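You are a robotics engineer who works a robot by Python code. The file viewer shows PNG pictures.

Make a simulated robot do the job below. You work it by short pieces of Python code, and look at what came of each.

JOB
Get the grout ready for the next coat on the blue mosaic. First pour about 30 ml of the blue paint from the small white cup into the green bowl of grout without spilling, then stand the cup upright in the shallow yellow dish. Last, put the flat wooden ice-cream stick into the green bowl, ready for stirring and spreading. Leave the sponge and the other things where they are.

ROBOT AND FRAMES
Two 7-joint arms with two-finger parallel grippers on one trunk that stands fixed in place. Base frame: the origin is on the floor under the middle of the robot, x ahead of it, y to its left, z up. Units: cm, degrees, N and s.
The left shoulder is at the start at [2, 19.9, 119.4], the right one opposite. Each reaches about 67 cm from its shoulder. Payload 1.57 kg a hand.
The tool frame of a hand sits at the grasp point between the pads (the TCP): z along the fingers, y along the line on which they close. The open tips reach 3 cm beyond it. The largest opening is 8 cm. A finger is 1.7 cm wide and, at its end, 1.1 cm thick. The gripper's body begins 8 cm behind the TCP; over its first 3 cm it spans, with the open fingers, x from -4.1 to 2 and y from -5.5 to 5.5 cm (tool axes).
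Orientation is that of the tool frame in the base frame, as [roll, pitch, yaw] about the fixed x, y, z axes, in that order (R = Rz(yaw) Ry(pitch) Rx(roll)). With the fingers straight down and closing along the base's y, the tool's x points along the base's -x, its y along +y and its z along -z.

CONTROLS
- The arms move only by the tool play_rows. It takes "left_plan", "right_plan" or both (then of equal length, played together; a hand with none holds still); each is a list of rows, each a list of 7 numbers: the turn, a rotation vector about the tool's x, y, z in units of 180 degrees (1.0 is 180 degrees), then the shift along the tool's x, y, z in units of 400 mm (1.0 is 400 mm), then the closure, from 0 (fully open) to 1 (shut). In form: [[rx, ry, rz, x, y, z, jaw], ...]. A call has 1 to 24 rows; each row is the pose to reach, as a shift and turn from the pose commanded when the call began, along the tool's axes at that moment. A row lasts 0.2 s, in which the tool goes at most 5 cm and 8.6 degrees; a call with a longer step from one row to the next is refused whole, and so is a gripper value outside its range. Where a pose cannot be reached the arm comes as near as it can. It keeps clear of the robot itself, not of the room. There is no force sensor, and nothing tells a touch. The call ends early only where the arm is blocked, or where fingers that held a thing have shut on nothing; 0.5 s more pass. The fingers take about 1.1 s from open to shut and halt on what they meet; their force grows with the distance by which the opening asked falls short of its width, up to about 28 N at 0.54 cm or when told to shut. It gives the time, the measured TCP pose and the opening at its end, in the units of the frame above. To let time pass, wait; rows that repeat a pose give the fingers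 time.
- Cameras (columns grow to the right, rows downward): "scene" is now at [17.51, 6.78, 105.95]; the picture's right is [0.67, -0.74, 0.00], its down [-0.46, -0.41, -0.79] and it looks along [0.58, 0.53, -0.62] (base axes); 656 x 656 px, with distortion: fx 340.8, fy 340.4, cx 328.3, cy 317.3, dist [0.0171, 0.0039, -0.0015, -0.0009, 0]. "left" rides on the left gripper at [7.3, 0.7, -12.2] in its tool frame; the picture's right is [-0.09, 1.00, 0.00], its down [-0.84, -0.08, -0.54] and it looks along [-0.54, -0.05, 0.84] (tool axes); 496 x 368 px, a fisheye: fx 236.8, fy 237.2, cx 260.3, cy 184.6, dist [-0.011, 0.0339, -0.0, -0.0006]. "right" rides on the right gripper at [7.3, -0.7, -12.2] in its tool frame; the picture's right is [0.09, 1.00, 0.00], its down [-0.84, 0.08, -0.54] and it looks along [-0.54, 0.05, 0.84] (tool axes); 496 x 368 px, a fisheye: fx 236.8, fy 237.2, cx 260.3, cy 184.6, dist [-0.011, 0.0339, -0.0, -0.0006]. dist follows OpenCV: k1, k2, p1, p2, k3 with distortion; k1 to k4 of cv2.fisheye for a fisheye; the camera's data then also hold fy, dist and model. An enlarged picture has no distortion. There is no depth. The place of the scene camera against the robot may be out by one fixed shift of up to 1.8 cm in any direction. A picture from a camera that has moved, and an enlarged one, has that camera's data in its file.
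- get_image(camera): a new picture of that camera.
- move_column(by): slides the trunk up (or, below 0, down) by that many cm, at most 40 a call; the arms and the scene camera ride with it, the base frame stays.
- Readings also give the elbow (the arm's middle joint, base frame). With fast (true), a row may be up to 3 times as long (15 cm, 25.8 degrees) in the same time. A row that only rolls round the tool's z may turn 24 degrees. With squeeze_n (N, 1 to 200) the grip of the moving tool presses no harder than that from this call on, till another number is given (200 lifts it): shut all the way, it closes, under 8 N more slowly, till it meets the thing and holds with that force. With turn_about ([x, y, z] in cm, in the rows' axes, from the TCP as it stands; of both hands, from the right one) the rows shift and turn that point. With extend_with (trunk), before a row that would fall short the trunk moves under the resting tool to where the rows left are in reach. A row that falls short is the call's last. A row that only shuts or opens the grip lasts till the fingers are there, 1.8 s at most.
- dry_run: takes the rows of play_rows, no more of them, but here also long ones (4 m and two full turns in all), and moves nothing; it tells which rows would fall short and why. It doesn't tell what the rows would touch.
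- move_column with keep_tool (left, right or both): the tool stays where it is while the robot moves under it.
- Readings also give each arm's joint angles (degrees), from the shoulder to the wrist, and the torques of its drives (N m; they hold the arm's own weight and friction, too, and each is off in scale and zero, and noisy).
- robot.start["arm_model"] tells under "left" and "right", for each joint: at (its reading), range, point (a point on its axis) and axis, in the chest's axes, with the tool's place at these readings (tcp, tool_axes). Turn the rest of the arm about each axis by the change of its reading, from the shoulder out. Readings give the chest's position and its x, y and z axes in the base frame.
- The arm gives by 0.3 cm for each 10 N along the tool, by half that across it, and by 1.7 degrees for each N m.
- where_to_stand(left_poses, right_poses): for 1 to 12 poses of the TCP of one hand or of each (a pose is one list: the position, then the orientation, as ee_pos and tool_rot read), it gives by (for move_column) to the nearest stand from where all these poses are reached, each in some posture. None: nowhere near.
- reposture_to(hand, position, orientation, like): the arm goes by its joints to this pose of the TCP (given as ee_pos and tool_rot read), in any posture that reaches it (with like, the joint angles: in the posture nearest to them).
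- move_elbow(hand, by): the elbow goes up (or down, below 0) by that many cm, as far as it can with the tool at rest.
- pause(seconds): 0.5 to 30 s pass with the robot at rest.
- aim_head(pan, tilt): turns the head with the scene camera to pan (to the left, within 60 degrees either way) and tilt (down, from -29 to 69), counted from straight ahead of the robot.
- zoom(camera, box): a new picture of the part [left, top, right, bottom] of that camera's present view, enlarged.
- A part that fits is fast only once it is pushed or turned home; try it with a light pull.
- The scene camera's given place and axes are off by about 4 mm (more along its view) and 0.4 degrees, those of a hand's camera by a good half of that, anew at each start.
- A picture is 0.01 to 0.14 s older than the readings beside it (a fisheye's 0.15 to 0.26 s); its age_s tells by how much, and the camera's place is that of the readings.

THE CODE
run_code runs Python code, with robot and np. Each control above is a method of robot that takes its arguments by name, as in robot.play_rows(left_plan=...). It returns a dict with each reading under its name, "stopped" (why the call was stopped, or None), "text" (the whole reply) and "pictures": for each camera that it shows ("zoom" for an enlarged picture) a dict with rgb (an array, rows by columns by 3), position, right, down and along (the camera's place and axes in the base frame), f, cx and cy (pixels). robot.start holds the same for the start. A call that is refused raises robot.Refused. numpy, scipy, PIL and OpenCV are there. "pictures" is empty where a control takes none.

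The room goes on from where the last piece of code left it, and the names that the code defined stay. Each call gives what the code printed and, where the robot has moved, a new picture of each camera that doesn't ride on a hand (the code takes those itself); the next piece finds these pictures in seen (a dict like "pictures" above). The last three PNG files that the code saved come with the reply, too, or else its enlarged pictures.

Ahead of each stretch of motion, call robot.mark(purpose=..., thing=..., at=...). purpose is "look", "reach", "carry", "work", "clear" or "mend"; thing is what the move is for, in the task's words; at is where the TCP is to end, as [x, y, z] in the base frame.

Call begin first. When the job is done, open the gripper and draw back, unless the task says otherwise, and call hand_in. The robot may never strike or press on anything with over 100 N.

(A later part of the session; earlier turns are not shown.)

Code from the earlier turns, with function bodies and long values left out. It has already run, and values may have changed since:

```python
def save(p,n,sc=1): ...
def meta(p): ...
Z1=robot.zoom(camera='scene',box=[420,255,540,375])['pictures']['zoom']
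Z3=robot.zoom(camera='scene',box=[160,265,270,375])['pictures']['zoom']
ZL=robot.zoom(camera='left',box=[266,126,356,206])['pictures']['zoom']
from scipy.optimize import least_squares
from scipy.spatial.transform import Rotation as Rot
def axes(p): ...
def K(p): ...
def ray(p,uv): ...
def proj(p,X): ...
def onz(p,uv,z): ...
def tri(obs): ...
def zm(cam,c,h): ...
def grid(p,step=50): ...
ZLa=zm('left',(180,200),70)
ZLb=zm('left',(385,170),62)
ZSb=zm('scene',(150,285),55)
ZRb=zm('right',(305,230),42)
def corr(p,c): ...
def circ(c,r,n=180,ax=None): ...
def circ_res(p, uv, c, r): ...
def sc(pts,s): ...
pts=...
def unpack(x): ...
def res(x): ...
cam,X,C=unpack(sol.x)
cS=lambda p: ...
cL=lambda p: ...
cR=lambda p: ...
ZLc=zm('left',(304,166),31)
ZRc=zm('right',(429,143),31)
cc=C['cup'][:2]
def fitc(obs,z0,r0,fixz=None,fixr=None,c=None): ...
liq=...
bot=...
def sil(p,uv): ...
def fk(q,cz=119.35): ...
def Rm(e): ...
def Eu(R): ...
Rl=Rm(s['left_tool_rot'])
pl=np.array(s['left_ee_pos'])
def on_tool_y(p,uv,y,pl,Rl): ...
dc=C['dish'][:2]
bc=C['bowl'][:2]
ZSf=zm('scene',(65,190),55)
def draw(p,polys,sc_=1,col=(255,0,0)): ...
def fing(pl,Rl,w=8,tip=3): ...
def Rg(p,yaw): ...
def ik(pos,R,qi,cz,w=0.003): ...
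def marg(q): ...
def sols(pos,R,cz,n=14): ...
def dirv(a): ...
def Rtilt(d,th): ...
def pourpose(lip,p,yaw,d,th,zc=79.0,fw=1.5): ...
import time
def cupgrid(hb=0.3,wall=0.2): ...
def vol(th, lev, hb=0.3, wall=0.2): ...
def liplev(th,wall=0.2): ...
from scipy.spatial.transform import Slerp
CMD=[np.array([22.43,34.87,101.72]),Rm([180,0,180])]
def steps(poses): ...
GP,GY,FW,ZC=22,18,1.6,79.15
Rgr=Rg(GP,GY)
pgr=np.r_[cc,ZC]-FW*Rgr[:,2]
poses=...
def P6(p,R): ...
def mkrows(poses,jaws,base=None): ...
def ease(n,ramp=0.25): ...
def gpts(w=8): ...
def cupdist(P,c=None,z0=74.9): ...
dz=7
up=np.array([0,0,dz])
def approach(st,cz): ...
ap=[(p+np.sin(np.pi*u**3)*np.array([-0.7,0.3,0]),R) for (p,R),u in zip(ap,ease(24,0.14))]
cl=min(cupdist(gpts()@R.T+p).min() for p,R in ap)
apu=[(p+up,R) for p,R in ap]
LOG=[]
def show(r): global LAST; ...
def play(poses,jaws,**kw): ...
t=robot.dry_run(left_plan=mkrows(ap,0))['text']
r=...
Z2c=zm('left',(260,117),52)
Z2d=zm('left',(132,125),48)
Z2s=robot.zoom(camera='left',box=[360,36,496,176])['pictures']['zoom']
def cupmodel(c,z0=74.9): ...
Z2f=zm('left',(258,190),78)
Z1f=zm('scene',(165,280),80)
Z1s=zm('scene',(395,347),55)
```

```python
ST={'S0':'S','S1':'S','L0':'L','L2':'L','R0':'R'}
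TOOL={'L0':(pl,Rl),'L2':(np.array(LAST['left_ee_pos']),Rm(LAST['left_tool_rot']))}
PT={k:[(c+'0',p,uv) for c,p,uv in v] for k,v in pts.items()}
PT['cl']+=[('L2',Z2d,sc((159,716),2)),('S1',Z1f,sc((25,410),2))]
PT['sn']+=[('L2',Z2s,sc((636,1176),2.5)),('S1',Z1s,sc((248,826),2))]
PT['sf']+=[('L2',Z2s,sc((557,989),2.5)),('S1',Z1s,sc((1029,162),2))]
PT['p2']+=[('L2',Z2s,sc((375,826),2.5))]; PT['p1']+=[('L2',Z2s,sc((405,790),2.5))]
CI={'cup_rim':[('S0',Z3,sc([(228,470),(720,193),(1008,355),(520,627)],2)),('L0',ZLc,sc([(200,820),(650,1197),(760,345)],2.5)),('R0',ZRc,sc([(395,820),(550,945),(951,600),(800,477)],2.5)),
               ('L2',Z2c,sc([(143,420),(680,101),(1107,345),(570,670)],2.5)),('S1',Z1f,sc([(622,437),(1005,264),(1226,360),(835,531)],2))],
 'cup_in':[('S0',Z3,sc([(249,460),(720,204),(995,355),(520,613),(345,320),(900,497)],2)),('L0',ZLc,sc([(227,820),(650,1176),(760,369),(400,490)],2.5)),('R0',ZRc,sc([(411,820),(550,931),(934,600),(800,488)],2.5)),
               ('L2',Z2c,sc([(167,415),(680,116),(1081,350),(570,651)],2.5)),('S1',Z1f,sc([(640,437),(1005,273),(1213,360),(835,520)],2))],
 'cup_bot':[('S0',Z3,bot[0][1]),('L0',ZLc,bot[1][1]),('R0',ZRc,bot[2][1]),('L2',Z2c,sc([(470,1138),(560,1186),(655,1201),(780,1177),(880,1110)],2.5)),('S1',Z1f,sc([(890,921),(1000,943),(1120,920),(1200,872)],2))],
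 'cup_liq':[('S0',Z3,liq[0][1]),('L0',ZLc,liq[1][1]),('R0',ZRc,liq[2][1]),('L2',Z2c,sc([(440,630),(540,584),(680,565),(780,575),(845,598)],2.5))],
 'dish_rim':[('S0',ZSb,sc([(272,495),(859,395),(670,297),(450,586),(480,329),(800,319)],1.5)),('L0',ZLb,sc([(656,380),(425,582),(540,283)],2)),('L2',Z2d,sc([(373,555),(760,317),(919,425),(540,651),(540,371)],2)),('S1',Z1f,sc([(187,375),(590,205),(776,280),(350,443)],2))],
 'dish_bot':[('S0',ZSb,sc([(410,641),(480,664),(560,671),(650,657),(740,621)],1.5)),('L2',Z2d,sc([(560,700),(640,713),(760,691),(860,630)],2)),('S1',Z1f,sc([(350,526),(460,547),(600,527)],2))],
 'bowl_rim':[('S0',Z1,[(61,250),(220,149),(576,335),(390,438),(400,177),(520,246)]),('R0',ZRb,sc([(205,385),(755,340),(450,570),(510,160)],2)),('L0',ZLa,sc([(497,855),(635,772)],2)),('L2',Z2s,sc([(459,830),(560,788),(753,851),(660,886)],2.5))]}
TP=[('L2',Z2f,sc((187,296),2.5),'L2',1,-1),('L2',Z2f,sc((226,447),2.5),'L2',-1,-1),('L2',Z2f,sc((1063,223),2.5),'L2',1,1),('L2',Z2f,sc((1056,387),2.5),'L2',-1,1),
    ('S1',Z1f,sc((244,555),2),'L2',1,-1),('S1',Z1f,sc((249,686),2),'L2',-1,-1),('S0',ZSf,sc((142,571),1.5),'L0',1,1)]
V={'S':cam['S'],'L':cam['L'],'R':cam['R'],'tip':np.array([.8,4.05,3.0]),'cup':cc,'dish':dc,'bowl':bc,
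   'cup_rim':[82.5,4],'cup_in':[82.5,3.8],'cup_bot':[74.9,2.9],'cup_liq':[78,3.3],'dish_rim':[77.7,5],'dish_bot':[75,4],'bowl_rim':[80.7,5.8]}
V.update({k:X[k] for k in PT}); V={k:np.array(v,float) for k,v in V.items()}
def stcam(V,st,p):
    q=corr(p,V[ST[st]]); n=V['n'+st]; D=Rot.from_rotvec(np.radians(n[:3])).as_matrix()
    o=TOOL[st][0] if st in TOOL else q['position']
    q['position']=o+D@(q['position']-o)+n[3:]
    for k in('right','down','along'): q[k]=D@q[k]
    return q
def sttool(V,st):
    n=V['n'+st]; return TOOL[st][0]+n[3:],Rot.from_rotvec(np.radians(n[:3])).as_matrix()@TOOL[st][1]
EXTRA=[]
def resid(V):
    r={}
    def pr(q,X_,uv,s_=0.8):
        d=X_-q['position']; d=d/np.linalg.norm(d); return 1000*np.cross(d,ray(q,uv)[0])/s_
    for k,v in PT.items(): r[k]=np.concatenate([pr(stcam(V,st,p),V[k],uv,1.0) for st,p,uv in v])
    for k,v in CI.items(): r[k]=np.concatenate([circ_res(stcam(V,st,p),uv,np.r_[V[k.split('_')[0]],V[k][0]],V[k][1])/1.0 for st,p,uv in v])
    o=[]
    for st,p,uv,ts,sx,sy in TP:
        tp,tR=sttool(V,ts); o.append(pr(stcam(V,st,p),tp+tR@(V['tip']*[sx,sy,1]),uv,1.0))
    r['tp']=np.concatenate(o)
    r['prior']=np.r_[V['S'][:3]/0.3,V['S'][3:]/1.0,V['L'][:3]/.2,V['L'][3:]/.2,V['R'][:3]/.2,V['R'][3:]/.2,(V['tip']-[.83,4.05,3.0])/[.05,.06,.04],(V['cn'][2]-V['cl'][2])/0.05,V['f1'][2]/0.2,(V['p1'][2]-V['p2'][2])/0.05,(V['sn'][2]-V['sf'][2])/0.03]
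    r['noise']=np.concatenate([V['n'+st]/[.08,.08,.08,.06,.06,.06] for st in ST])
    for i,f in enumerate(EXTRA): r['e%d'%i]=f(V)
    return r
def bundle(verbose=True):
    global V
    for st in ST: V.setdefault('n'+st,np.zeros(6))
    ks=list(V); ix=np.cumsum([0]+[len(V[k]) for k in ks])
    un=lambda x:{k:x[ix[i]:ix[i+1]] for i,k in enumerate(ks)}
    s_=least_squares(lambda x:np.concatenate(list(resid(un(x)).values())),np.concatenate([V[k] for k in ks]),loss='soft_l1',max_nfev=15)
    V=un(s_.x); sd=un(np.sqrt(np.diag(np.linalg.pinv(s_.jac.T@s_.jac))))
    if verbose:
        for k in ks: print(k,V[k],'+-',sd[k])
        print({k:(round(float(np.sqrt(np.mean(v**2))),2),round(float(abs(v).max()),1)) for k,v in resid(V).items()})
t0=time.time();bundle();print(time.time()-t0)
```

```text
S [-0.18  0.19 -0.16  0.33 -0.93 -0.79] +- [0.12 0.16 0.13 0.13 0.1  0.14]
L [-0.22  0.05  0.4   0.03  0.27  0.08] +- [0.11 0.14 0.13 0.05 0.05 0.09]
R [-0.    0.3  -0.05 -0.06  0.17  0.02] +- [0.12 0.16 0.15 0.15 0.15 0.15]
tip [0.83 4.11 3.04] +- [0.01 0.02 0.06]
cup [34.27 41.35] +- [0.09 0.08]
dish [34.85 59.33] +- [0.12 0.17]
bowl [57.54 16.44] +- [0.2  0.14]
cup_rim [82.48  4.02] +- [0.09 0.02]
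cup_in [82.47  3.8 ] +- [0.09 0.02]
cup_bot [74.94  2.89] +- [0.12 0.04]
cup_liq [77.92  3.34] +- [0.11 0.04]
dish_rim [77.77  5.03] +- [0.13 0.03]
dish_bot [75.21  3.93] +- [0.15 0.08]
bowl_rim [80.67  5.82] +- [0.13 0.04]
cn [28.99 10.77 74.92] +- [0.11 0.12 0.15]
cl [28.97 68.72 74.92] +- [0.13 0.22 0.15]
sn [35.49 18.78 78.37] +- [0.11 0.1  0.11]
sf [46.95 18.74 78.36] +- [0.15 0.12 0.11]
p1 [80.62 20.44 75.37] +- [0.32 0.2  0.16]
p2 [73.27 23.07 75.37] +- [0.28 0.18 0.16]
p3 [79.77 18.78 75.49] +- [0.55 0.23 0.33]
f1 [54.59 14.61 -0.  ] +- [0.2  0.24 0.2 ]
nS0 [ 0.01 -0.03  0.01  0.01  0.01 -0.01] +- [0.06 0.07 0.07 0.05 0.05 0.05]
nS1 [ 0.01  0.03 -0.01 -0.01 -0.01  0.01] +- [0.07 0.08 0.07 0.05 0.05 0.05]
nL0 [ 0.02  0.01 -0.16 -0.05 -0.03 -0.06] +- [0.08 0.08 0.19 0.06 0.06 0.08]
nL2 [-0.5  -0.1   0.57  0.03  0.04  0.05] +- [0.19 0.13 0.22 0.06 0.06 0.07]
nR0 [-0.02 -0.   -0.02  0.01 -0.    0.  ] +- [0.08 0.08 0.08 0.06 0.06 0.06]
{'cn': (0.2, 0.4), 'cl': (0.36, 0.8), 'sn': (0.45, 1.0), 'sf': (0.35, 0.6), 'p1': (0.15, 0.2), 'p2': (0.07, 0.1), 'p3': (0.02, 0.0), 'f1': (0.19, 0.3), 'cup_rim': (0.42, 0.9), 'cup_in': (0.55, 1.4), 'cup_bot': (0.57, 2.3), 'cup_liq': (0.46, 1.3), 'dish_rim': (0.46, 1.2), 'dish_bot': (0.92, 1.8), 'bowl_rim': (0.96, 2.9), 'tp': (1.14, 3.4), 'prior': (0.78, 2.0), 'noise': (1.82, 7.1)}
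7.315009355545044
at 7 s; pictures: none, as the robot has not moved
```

```python
import inspect
_old=resid
def resid(V):
    r=_old(V); r['noise']=np.concatenate([V['n'+st]/([.08]*3+[.06]*3 if ST[st]=='S' else [.3]*3+[.12]*3) for st in ST]); return r
bundle()
tp,tR=sttool(V,'L2'); tp0,tR0=TOOL['L2']
for z in (79.15,80.0): print('cup axis in tool',(np.r_[V['cup'],z]-tp)@tR)
cc=V['cup'].copy();dc=V['dish'].copy();bc=V['bowl'].copy()
print(robot.dry_run(left_plan=mkrows(poses[4:],0))['text'])
print(fk(np.array(LAST['left_joint angles']),112.4)[:2],tR0)
```

```text
S [-0.23  0.08 -0.14  0.24 -0.93 -0.79] +- [0.13 0.17 0.16 0.15 0.13 0.16]
L [-0.01  0.09  0.33  0.04  0.22  0.07] +- [0.17 0.18 0.13 0.06 0.06 0.1 ]
R [ 0.02  0.12 -0.02  0.01  0.08 -0.01] +- [0.17 0.22 0.18 0.16 0.17 0.16]
tip [0.84 4.11 3.01] +- [0.01 0.03 0.04]
cup [34.27 41.33] +- [0.12 0.11]
dish [34.88 59.3 ] +- [0.16 0.21]
bowl [57.46 16.43] +- [0.23 0.17]
cup_rim [82.52  4.01] +- [0.13 0.02]
cup_in [82.51  3.8 ] +- [0.13 0.02]
cup_bot [74.98  2.88] +- [0.16 0.04]
cup_liq [77.97  3.34] +- [0.15 0.04]
dish_rim [77.79  5.02] +- [0.16 0.03]
dish_bot [75.23  3.93] +- [0.18 0.08]
bowl_rim [80.76  5.81] +- [0.16 0.04]
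cn [28.97 10.8  74.93] +- [0.14 0.14 0.17]
cl [29.02 68.7  74.93] +- [0.17 0.27 0.18]
sn [35.46 18.79 78.44] +- [0.13 0.12 0.15]
sf [46.9  18.73 78.44] +- [0.17 0.14 0.15]
p1 [80.55 20.4  75.49] +- [0.36 0.23 0.2 ]
p2 [73.2  23.03 75.49] +- [0.31 0.21 0.2 ]
p3 [79.67 18.73 75.62] +- [0.57 0.26 0.35]
f1 [54.7  14.57 -0.  ] +- [0.26 0.27 0.2 ]
nS0 [ 0.01 -0.03  0.01  0.01  0.01 -0.01] +- [0.06 0.08 0.07 0.05 0.05 0.05]
nS1 [ 0.01  0.02 -0.01 -0.01 -0.01  0.02] +- [0.07 0.08 0.07 0.05 0.05 0.05]
nL0 [ 0.07  0.1  -0.16 -0.07 -0.04 -0.11] +- [0.2  0.19 0.22 0.1  0.09 0.11]
nL2 [-0.57 -0.4   0.54  0.04  0.04  0.05] +- [0.2  0.2  0.26 0.1  0.1  0.11]
nR0 [-0.19 -0.07 -0.21  0.02  0.    0.02] +- [0.22 0.19 0.25 0.11 0.11 0.11]
{'cn': (0.25, 0.4), 'cl': (0.27, 0.5), 'sn': (0.4, 0.8), 'sf': (0.37, 0.7), 'p1': (0.16, 0.3), 'p2': (0.06, 0.1), 'p3': (0.02, 0.0), 'f1': (0.16, 0.3), 'cup_rim': (0.43, 1.0), 'cup_in': (0.5, 1.2), 'cup_bot': (0.52, 2.0), 'cup_liq': (0.43, 1.1), 'dish_rim': (0.43, 1.0), 'dish_bot': (0.89, 1.7), 'bowl_rim': (0.96, 2.9), 'tp': (1.14, 3.4), 'prior': (0.58, 1.6), 'noise': (0.64, 1.9)}
cup axis in tool [ 0.07  0.3  11.33]
cup axis in tool [ 0.86  0.31 11.01]
every row is in reach
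(array([24.18, 38.22, 83.26]), array([[ 0.36,  0.31,  0.88],
       [ 0.12, -0.95,  0.29],
       [ 0.93, -0.  , -0.38]])) [[ 0.36  0.31  0.88]
 [ 0.12 -0.95  0.29]
 [ 0.93 -0.   -0.38]]
at 7 s; pictures: scene
```

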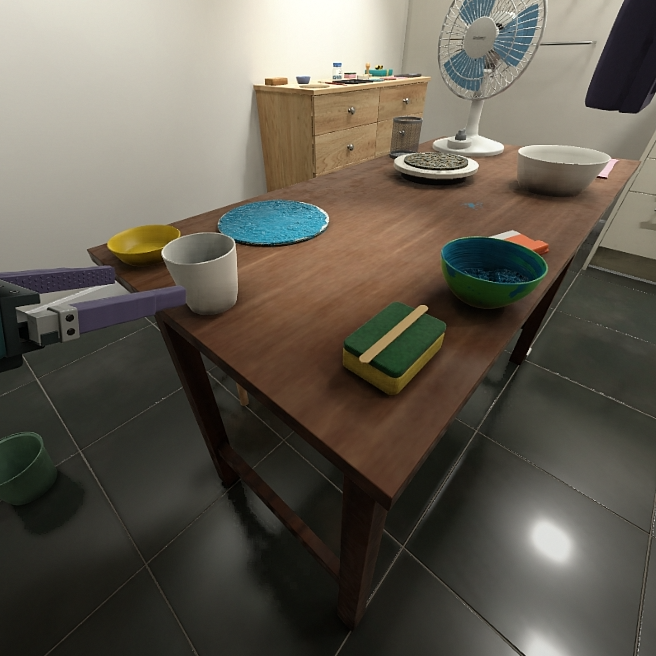

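```python
cS=lambda p:corr(p,V['S']); cL=lambda p:corr(p,V['L']); cR=lambda p:corr(p,V['R'])
ZC=79.2
pgr=np.r_[cc,ZC]-FW*tR[:,2]+np.array([0.08,-0.06,0])
def line(p1,R1,n,ramp=0.35,st=None):
    p0,R0_=CMD if st is None else st
    sl=Slerp([0,1],Rot.from_matrix([R0_,R1])); return [(p0+(np.array(p1)-p0)*a,sl(min(a,1)).as_matrix()) for a in ease(n,ramp)]
r=play(line(pgr,Rgr,11,0.45),0)
Z3f=zm('left',(258,160),85); Z3s=zm('scene',(195,280),58)
def cupmodel(c,z0=74.97): return [circ(np.r_[c,z0+7.55],4.01),circ(np.r_[c,z0+3.0],3.33)]
save(draw(cL(Z3f),cupmodel(cc),2.5),'a'); save(draw(cS(Z3s),cupmodel(cc),1.5),'b')
```

```text
stopped None t 9.3 pos [32.86, 40.59, 79.71] rot [179.8, -68.0, 18.1] w 7.99 q [-35.4, 48.4, 0.0, 107.6, -43.7, -29.7, -82.1] tq [2.58, 5.51, 3.38, 3.3, -0.28, -0.23, -0.07] chest [0.12, 0.09, 112.42]
  cmd [32.94 40.8  79.8 ] dpos [-0.08 -0.21 -0.09] drot [-0.07 -0.02 -0.09]
at 9 s; pictures: scene, a.png, b.png
```

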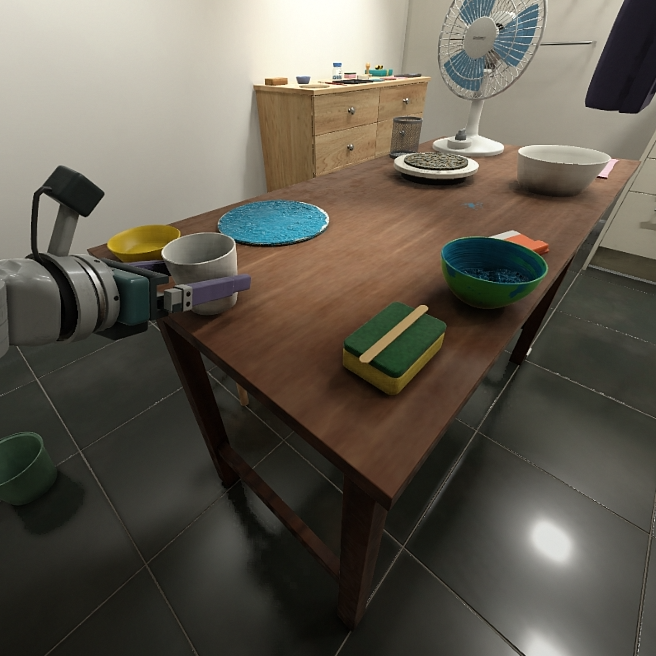

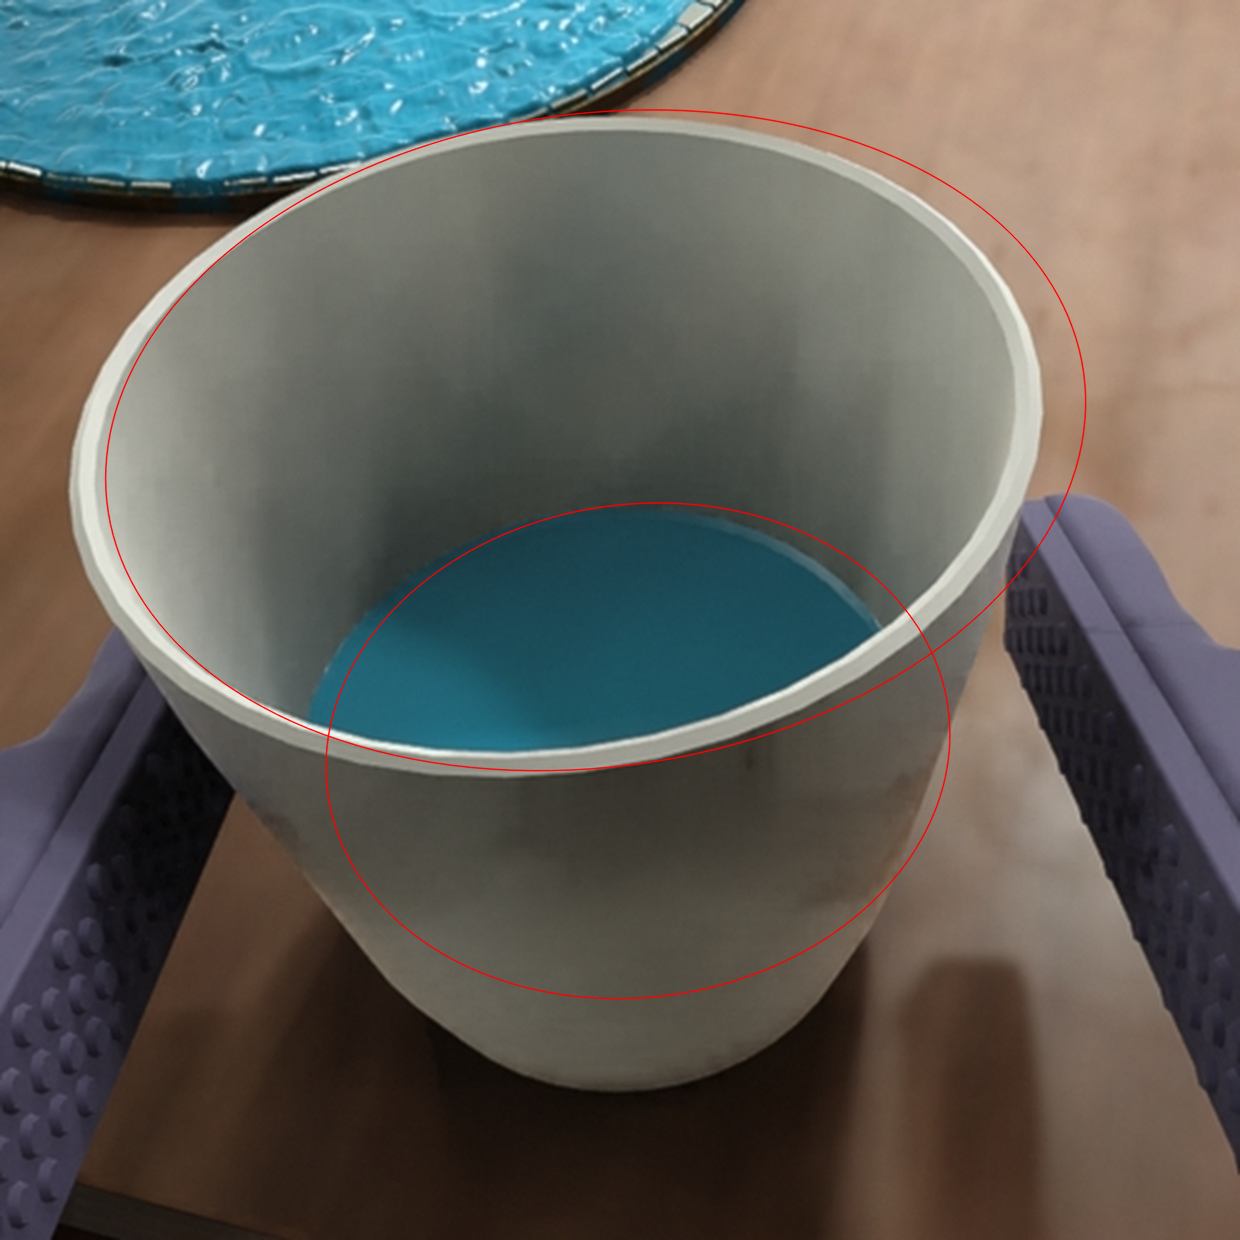

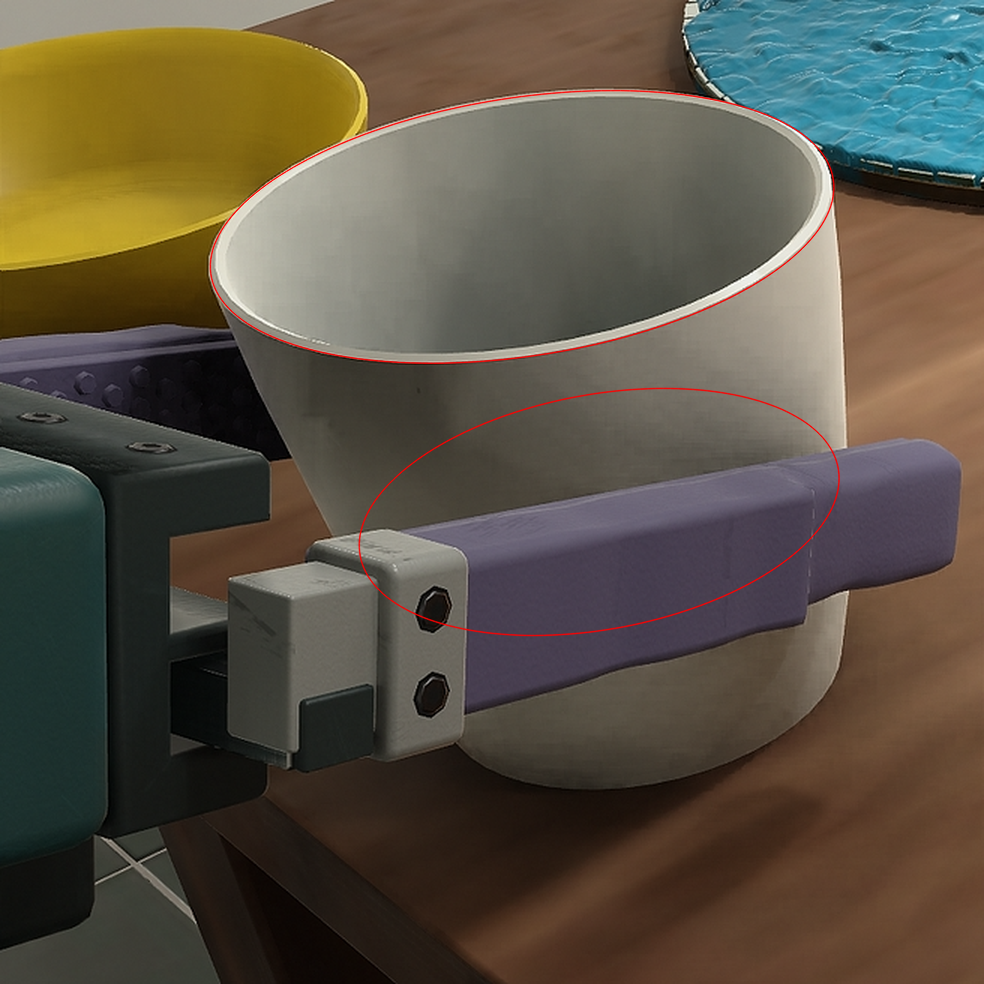

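```python
def tool_now(): return (np.array(LAST['left_ee_pos']),Rm(LAST['left_tool_rot']))
ST['L3']='L'; TOOL['L3']=tool_now()
CI['cup_rim'].append(('L3',Z3f,sc([(70,490),(620,117),(1042,405),(490,778)],2.5)))
CI['cup_in'].append(('L3',Z3f,sc([(95,480),(620,130),(1014,405),(490,752)],2.5)))
CI['cup_bot'].append(('L3',Z3f,sc([(520,1075),(615,1093),(720,1069)],2.5)))
CI['cup_liq'].append(('L3',Z3f,sc([(310,712),(365,614),(480,537),(630,505),(770,534),(880,622)],2.5)))
bundle()
tp,tR=sttool(V,'L3')
for z in (79.15,80.0): print('cup axis in tool',(np.r_[V['cup'],z]-tp)@tR)
print(tp,(gpts()@tR.T+tp)[:,2].min())
```

```text
S [-0.22  0.15 -0.12  0.22 -0.94 -0.78] +- [0.12 0.17 0.15 0.15 0.12 0.16]
L [-0.01  0.09  0.33  0.04  0.22  0.04] +- [0.15 0.17 0.13 0.05 0.05 0.09]
R [ 0.02  0.1  -0.01  0.02  0.09 -0.01] +- [0.17 0.2  0.18 0.16 0.16 0.16]
tip [0.84 4.12 3.01] +- [0.01 0.02 0.04]
cup [34.23 41.41] +- [0.1  0.12]
dish [34.82 59.42] +- [0.14 0.21]
bowl [57.46 16.52] +- [0.21 0.16]
cup_rim [82.49  4.02] +- [0.1  0.02]
cup_in [82.49  3.8 ] +- [0.1  0.02]
cup_bot [74.98  2.91] +- [0.12 0.03]
cup_liq [77.97  3.31] +- [0.11 0.03]
dish_rim [77.77  5.03] +- [0.13 0.03]
dish_bot [75.21  3.94] +- [0.15 0.08]
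bowl_rim [80.72  5.82] +- [0.13 0.04]
cn [28.96 10.85 74.9 ] +- [0.13 0.14 0.14]
cl [28.94 68.83 74.9 ] +- [0.15 0.27 0.14]
sn [35.44 18.86 78.41] +- [0.12 0.12 0.12]
sf [46.89 18.81 78.41] +- [0.16 0.14 0.12]
p1 [80.57 20.52 75.43] +- [0.33 0.23 0.17]
p2 [73.21 23.15 75.44] +- [0.28 0.2  0.17]
p3 [79.69 18.85 75.57] +- [0.56 0.25 0.34]
f1 [54.64 14.68 -0.  ] +- [0.24 0.26 0.2 ]
nS0 [ 0.01 -0.03  0.01  0.01  0.01 -0.01] +- [0.06 0.08 0.07 0.05 0.05 0.05]
nS1 [ 0.01  0.03 -0.01 -0.01 -0.01  0.01] +- [0.06 0.08 0.07 0.05 0.05 0.05]
nL0 [ 0.09  0.15 -0.1  -0.1   0.02 -0.11] +- [0.2  0.18 0.21 0.09 0.1  0.1 ]
nL2 [-0.55 -0.37  0.61  0.01  0.11  0.03] +- [0.18 0.18 0.25 0.08 0.11 0.08]
nR0 [-0.17 -0.05 -0.16  0.02  0.01  0.02] +- [0.21 0.19 0.23 0.11 0.11 0.11]
nL3 [-0.    0.03 -0.02  0.05 -0.22  0.02] +- [0.19 0.17 0.3  0.09 0.12 0.09]
{'cn': (0.29, 0.5), 'cl': (0.31, 0.6), 'sn': (0.43, 0.9), 'sf': (0.37, 0.8), 'p1': (0.17, 0.3), 'p2': (0.07, 0.1), 'p3': (0.01, 0.0), 'f1': (0.17, 0.2), 'cup_rim': (0.39, 0.9), 'cup_in': (0.47, 1.3), 'cup_bot': (0.7, 2.4), 'cup_liq': (0.54, 1.6), 'dish_rim': (0.46, 1.1), 'dish_bot': (0.89, 1.7), 'bowl_rim': (0.96, 3.0), 'tp': (1.11, 3.3), 'prior': (0.59, 1.6), 'noise': (0.68, 2.0)}
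cup axis in tool [ 0.05 -0.59  1.68]
cup axis in tool [ 0.84 -0.59  1.36]
[32.91 40.37 79.73] 77.8124874149352
at 9 s; pictures: none, as the robot has not moved
```

```python
tp0,tR0=TOOL['L3']
print(meta(Z3f), (Z3f['position']-tp0)@tR0, axes(Z3f)@tR0)
print((Z2f['position']-TOOL['L2'][0])@TOOL['L2'][1], axes(Z2f)@TOOL['L2'][1])
print((ZL['position']-TOOL['L0'][0])@TOOL['L0'][1], axes(ZL)@TOOL['L0'][1])
g=robot.get_image(camera='left'); print(g['text'][:400]); L3=g['pictures']['left']; print(meta(L3))
R3=robot.get_image(camera='right')['pictures']['right']; u=proj(R3,np.r_[cc,80])[0]; Z3r=zm('right',u,32)
save(draw(cL(Z3f),fing(tp0,tR0,8.22),2),'a'); save(draw(cS(Z3s),fing(tp0,tR0,8.22),1.5),'b'); save(draw(cR(Z3r),fing(tp0,tR0,8.22)+cupmodel(cc),2.5),'c')
```

```text
{'position': array([24.94, 37.45, 90.94]), 'right': array([ 0.28, -0.96, -0.08]), 'down': array([-0.8 , -0.18, -0.57]), 'along': array([ 0.53,  0.22, -0.82]), 'f': 610.6, 'cx': 255.2, 'cy': 324.4, 'age_s': 0.244} [  7.23   0.57 -12.09] [[-0.09  1.    0.  ]
 [-0.84 -0.08 -0.54]
 [-0.54 -0.05  0.84]]
[  7.35   0.76 -12.12] [[-0.09  1.   -0.  ]
 [-0.84 -0.08 -0.54]
 [-0.54 -0.05  0.84]]
[  7.34   0.61 -12.26] [[-0.09  1.   -0.  ]
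 [-0.84 -0.08 -0.54]
 [-0.54 -0.05  0.84]]
taken
{'position': array([24.94, 37.45, 90.94]), 'right': array([ 0.28, -0.96, -0.08]), 'down': array([-0.8 , -0.18, -0.57]), 'along': array([ 0.53,  0.22, -0.82]), 'f': 236.8, 'cx': 260.3, 'cy': 184.6, 'fy': 237.2, 'dist': array([-0.01,  0.03, -0.  , -0.  ]), 'model': 'fisheye', 'age_s': 0.244}
at 9 s; pictures: a.png, b.png, c.png
```

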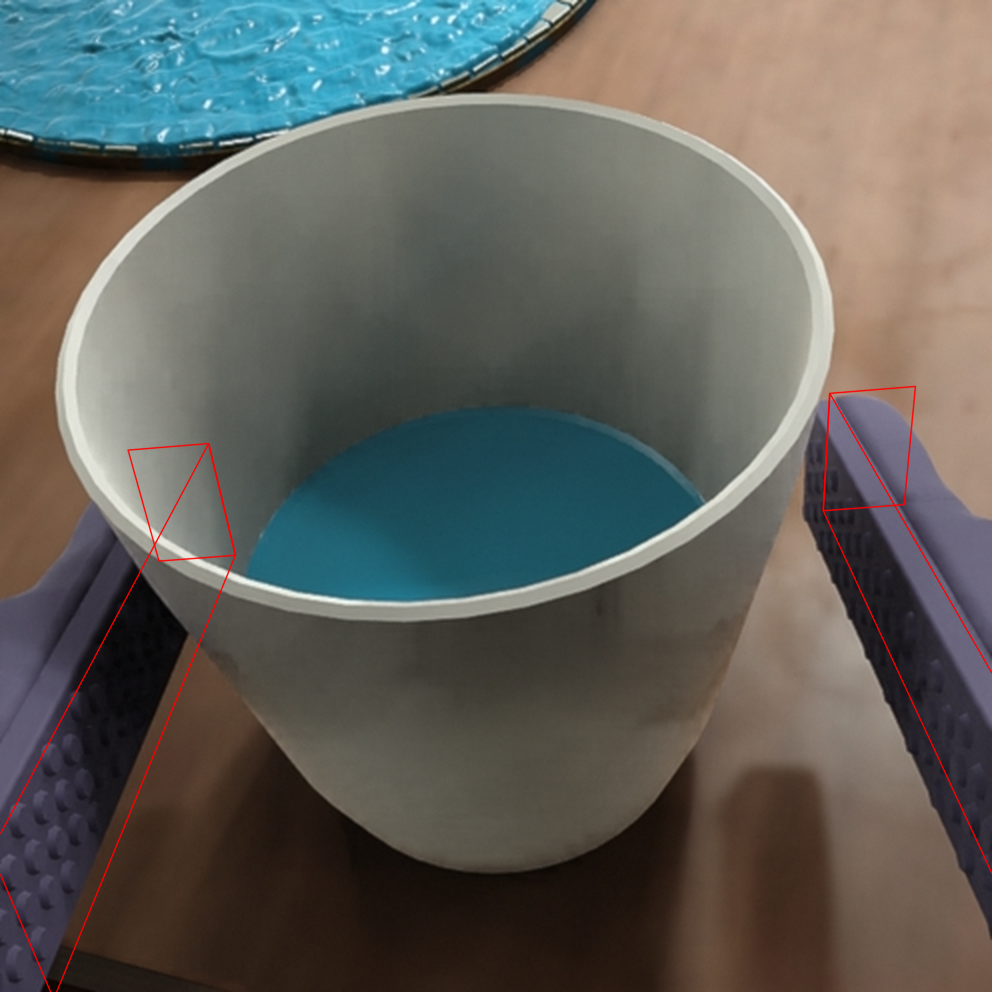

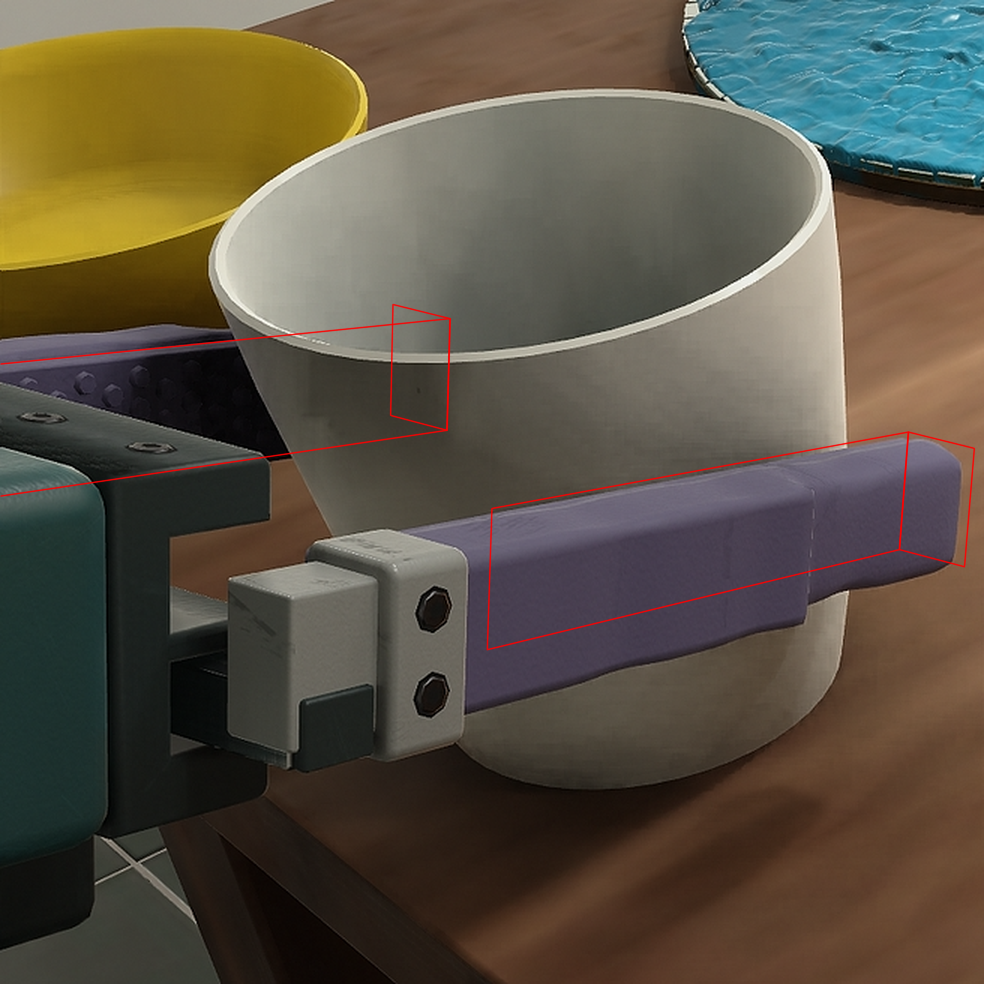

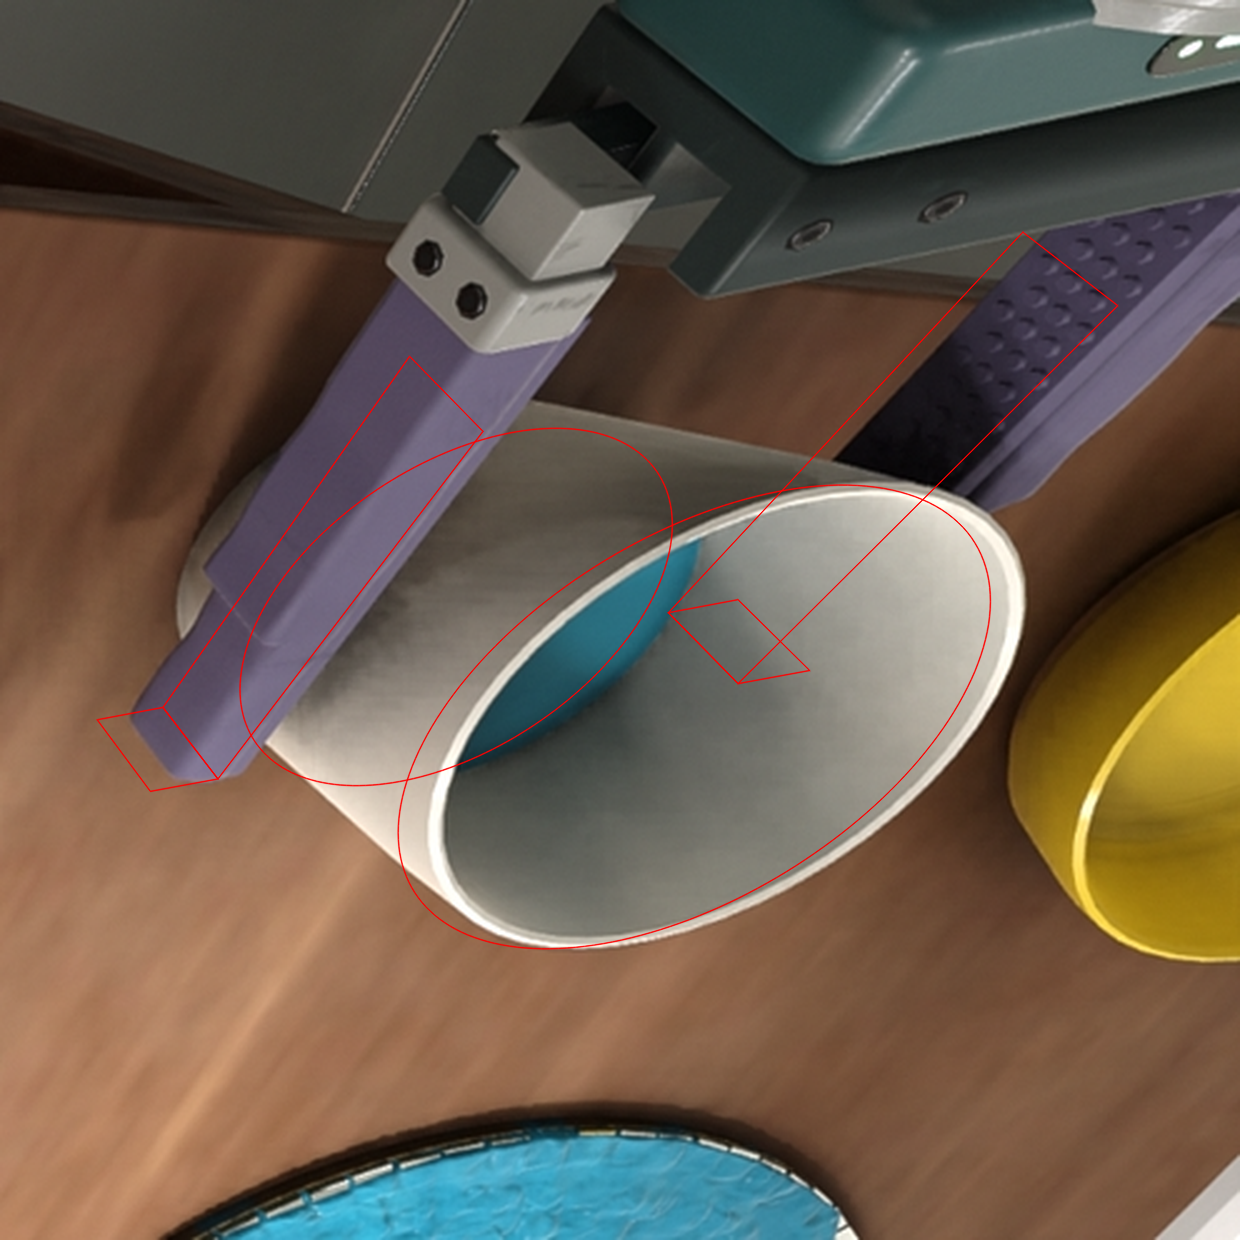

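```python
np.set_printoptions(precision=3)
Ms=[axes(z)@TOOL[k][1] for z,k in((ZL,'L0'),(Z2f,'L2'),(Z3f,'L3'))]
MC=Rot.from_matrix(Ms).mean().as_matrix(); print([np.degrees(Rot.from_matrix(m@MC.T).as_rotvec()) for m in Ms])
PC=np.array([7.3,0.68,-12.18])
def tool_from(p):
    R=axes(p).T@MC; return np.array(p['position'])-R@PC,R
for z,k in((ZL,'L0'),(Z2f,'L2'),(Z3f,'L3')):
    print(k,TOOL[k][0],tool_from(z)[0]); TOOL[k]=tool_from(z)
np.set_printoptions(precision=2)
TP+=[('L3',Z3f,sc((1022,502),2.5),'L3',1,1),('L3',Z3f,sc((1003,645),2.5),'L3',-1,1)]
bundle()
tp,tR=sttool(V,'L3')
for z in (79.15,80.0): print('cup axis in tool',(np.r_[V['cup'],z]-tp)@tR)
print(tp,(gpts()@tR.T+tp)[:,2].min(), resid(V)['tp'])
```

```text
[array([ 0.05 , -0.003, -0.039]), array([-0.036, -0.087, -0.038]), array([-0.014,  0.09 ,  0.077])]
L0 [ 22.45  34.94 101.77] [ 22.419  34.87  101.854]
L2 [24.13 38.25 83.27] [24.235 38.176 83.293]
L3 [32.86 40.59 79.71] [32.875 40.738 79.612]
S [-0.19  0.11 -0.15  0.2  -1.02 -0.75] +- [0.12 0.17 0.15 0.15 0.12 0.16]
L [0.   0.02 0.26 0.12 0.14 0.03] +- [0.14 0.15 0.12 0.05 0.05 0.09]
R [ 0.01  0.11 -0.02  0.06  0.13 -0.01] +- [0.17 0.21 0.18 0.17 0.17 0.16]
tip [0.84 4.13 3.01] +- [0.01 0.02 0.04]
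cup [34.28 41.44] +- [0.09 0.12]
dish [34.89 59.44] +- [0.13 0.2 ]
bowl [57.48 16.53] +- [0.21 0.16]
cup_rim [82.53  4.01] +- [0.09 0.02]
cup_in [82.53  3.8 ] +- [0.09 0.02]
cup_bot [75.02  2.91] +- [0.12 0.03]
cup_liq [78.01  3.31] +- [0.11 0.03]
dish_rim [77.8   5.03] +- [0.12 0.03]
dish_bot [75.24  3.94] +- [0.14 0.08]
bowl_rim [80.77  5.81] +- [0.13 0.04]
cn [28.99 10.89 74.92] +- [0.13 0.14 0.14]
cl [29.02 68.85 74.93] +- [0.15 0.26 0.14]
sn [35.47 18.89 78.46] +- [0.12 0.13 0.11]
sf [46.92 18.83 78.45] +- [0.15 0.14 0.11]
p1 [80.58 20.51 75.48] +- [0.33 0.22 0.17]
p2 [73.23 23.14 75.48] +- [0.28 0.2  0.16]
p3 [79.71 18.85 75.61] +- [0.56 0.25 0.34]
f1 [54.67 14.68 -0.  ] +- [0.24 0.26 0.2 ]
nS0 [ 0.01 -0.02  0.01  0.01  0.01 -0.01] +- [0.06 0.07 0.07 0.05 0.05 0.05]
nS1 [ 0.01  0.02 -0.01 -0.   -0.01  0.01] +- [0.06 0.08 0.07 0.05 0.05 0.05]
nL0 [ 0.01  0.05 -0.13 -0.03 -0.05 -0.09] +- [0.19 0.17 0.21 0.08 0.1  0.09]
nL2 [-0.55 -0.38  0.65 -0.02  0.23  0.02] +- [0.18 0.18 0.25 0.07 0.11 0.08]
nR0 [-0.18 -0.05 -0.19  0.03  0.02  0.03] +- [0.22 0.19 0.24 0.12 0.12 0.12]
nL3 [ 0.02  0.01 -0.02  0.03 -0.12  0.01] +- [0.18 0.17 0.3  0.08 0.12 0.08]
{'cn': (0.32, 0.6), 'cl': (0.26, 0.5), 'sn': (0.45, 0.9), 'sf': (0.35, 0.7), 'p1': (0.17, 0.3), 'p2': (0.06, 0.1), 'p3': (0.03, 0.0), 'f1': (0.22, 0.3), 'cup_rim': (0.36, 0.9), 'cup_in': (0.46, 1.3), 'cup_bot': (0.68, 2.3), 'cup_liq': (0.54, 1.6), 'dish_rim': (0.44, 1.1), 'dish_bot': (0.89, 1.7), 'bowl_rim': (0.98, 3.1), 'tp': (1.51, 4.4), 'prior': (0.56, 1.3), 'noise': (0.68, 2.2)}
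cup axis in tool [ 0.15 -0.35  1.63]
cup axis in tool [ 0.93 -0.35  1.31]
[32.9  40.62 79.62] 77.7113555211717 [ 0.13  0.42  0.41  0.81 -1.43 -0.32  0.3   0.06  0.32 -0.02  0.9   0.   -3.09  0.56 -0.27 -2.75  0.59  0.03  0.39  0.11  0.6  -4.1  -0.98 -4.38
  1.09  0.01  0.97]
at 9 s; pictures: none, as the robot has not moved
```

```python
cc=V['cup'].copy();dc=V['dish'].copy();bc=V['bowl'].copy()
pg2=CMD[0]-0.25*Rgr[:,1]+[0,0,0.15]
r=play([(pg2,Rgr),(pg2,Rgr)],[0.0,1.0],squeeze_n=18)
Z4f=zm('left',(258,160),85); Z4s=zm('scene',(195,280),58)
save(draw(cL(Z4f),cupmodel(cc),2.5),'a'); save(draw(cS(Z4s),cupmodel(cc),1.5),'b')
```

```text
stopped None t 10.4 pos [32.76, 40.93, 79.85] rot [179.8, -67.9, 18.1] w 7.26 q [-36.2, 49.1, 0.8, 108.0, -43.2, -29.6, -81.9] tq [1.67, 4.68, 3.79, 3.08, -0.31, -0.1, -0.01] chest [0.12, 0.09, 112.42]
  cmd [32.86 41.04 79.95] dpos [-0.1  -0.11 -0.1 ] drot [-0.1   0.07 -0.09]
at 10 s; pictures: scene, a.png, b.png
```

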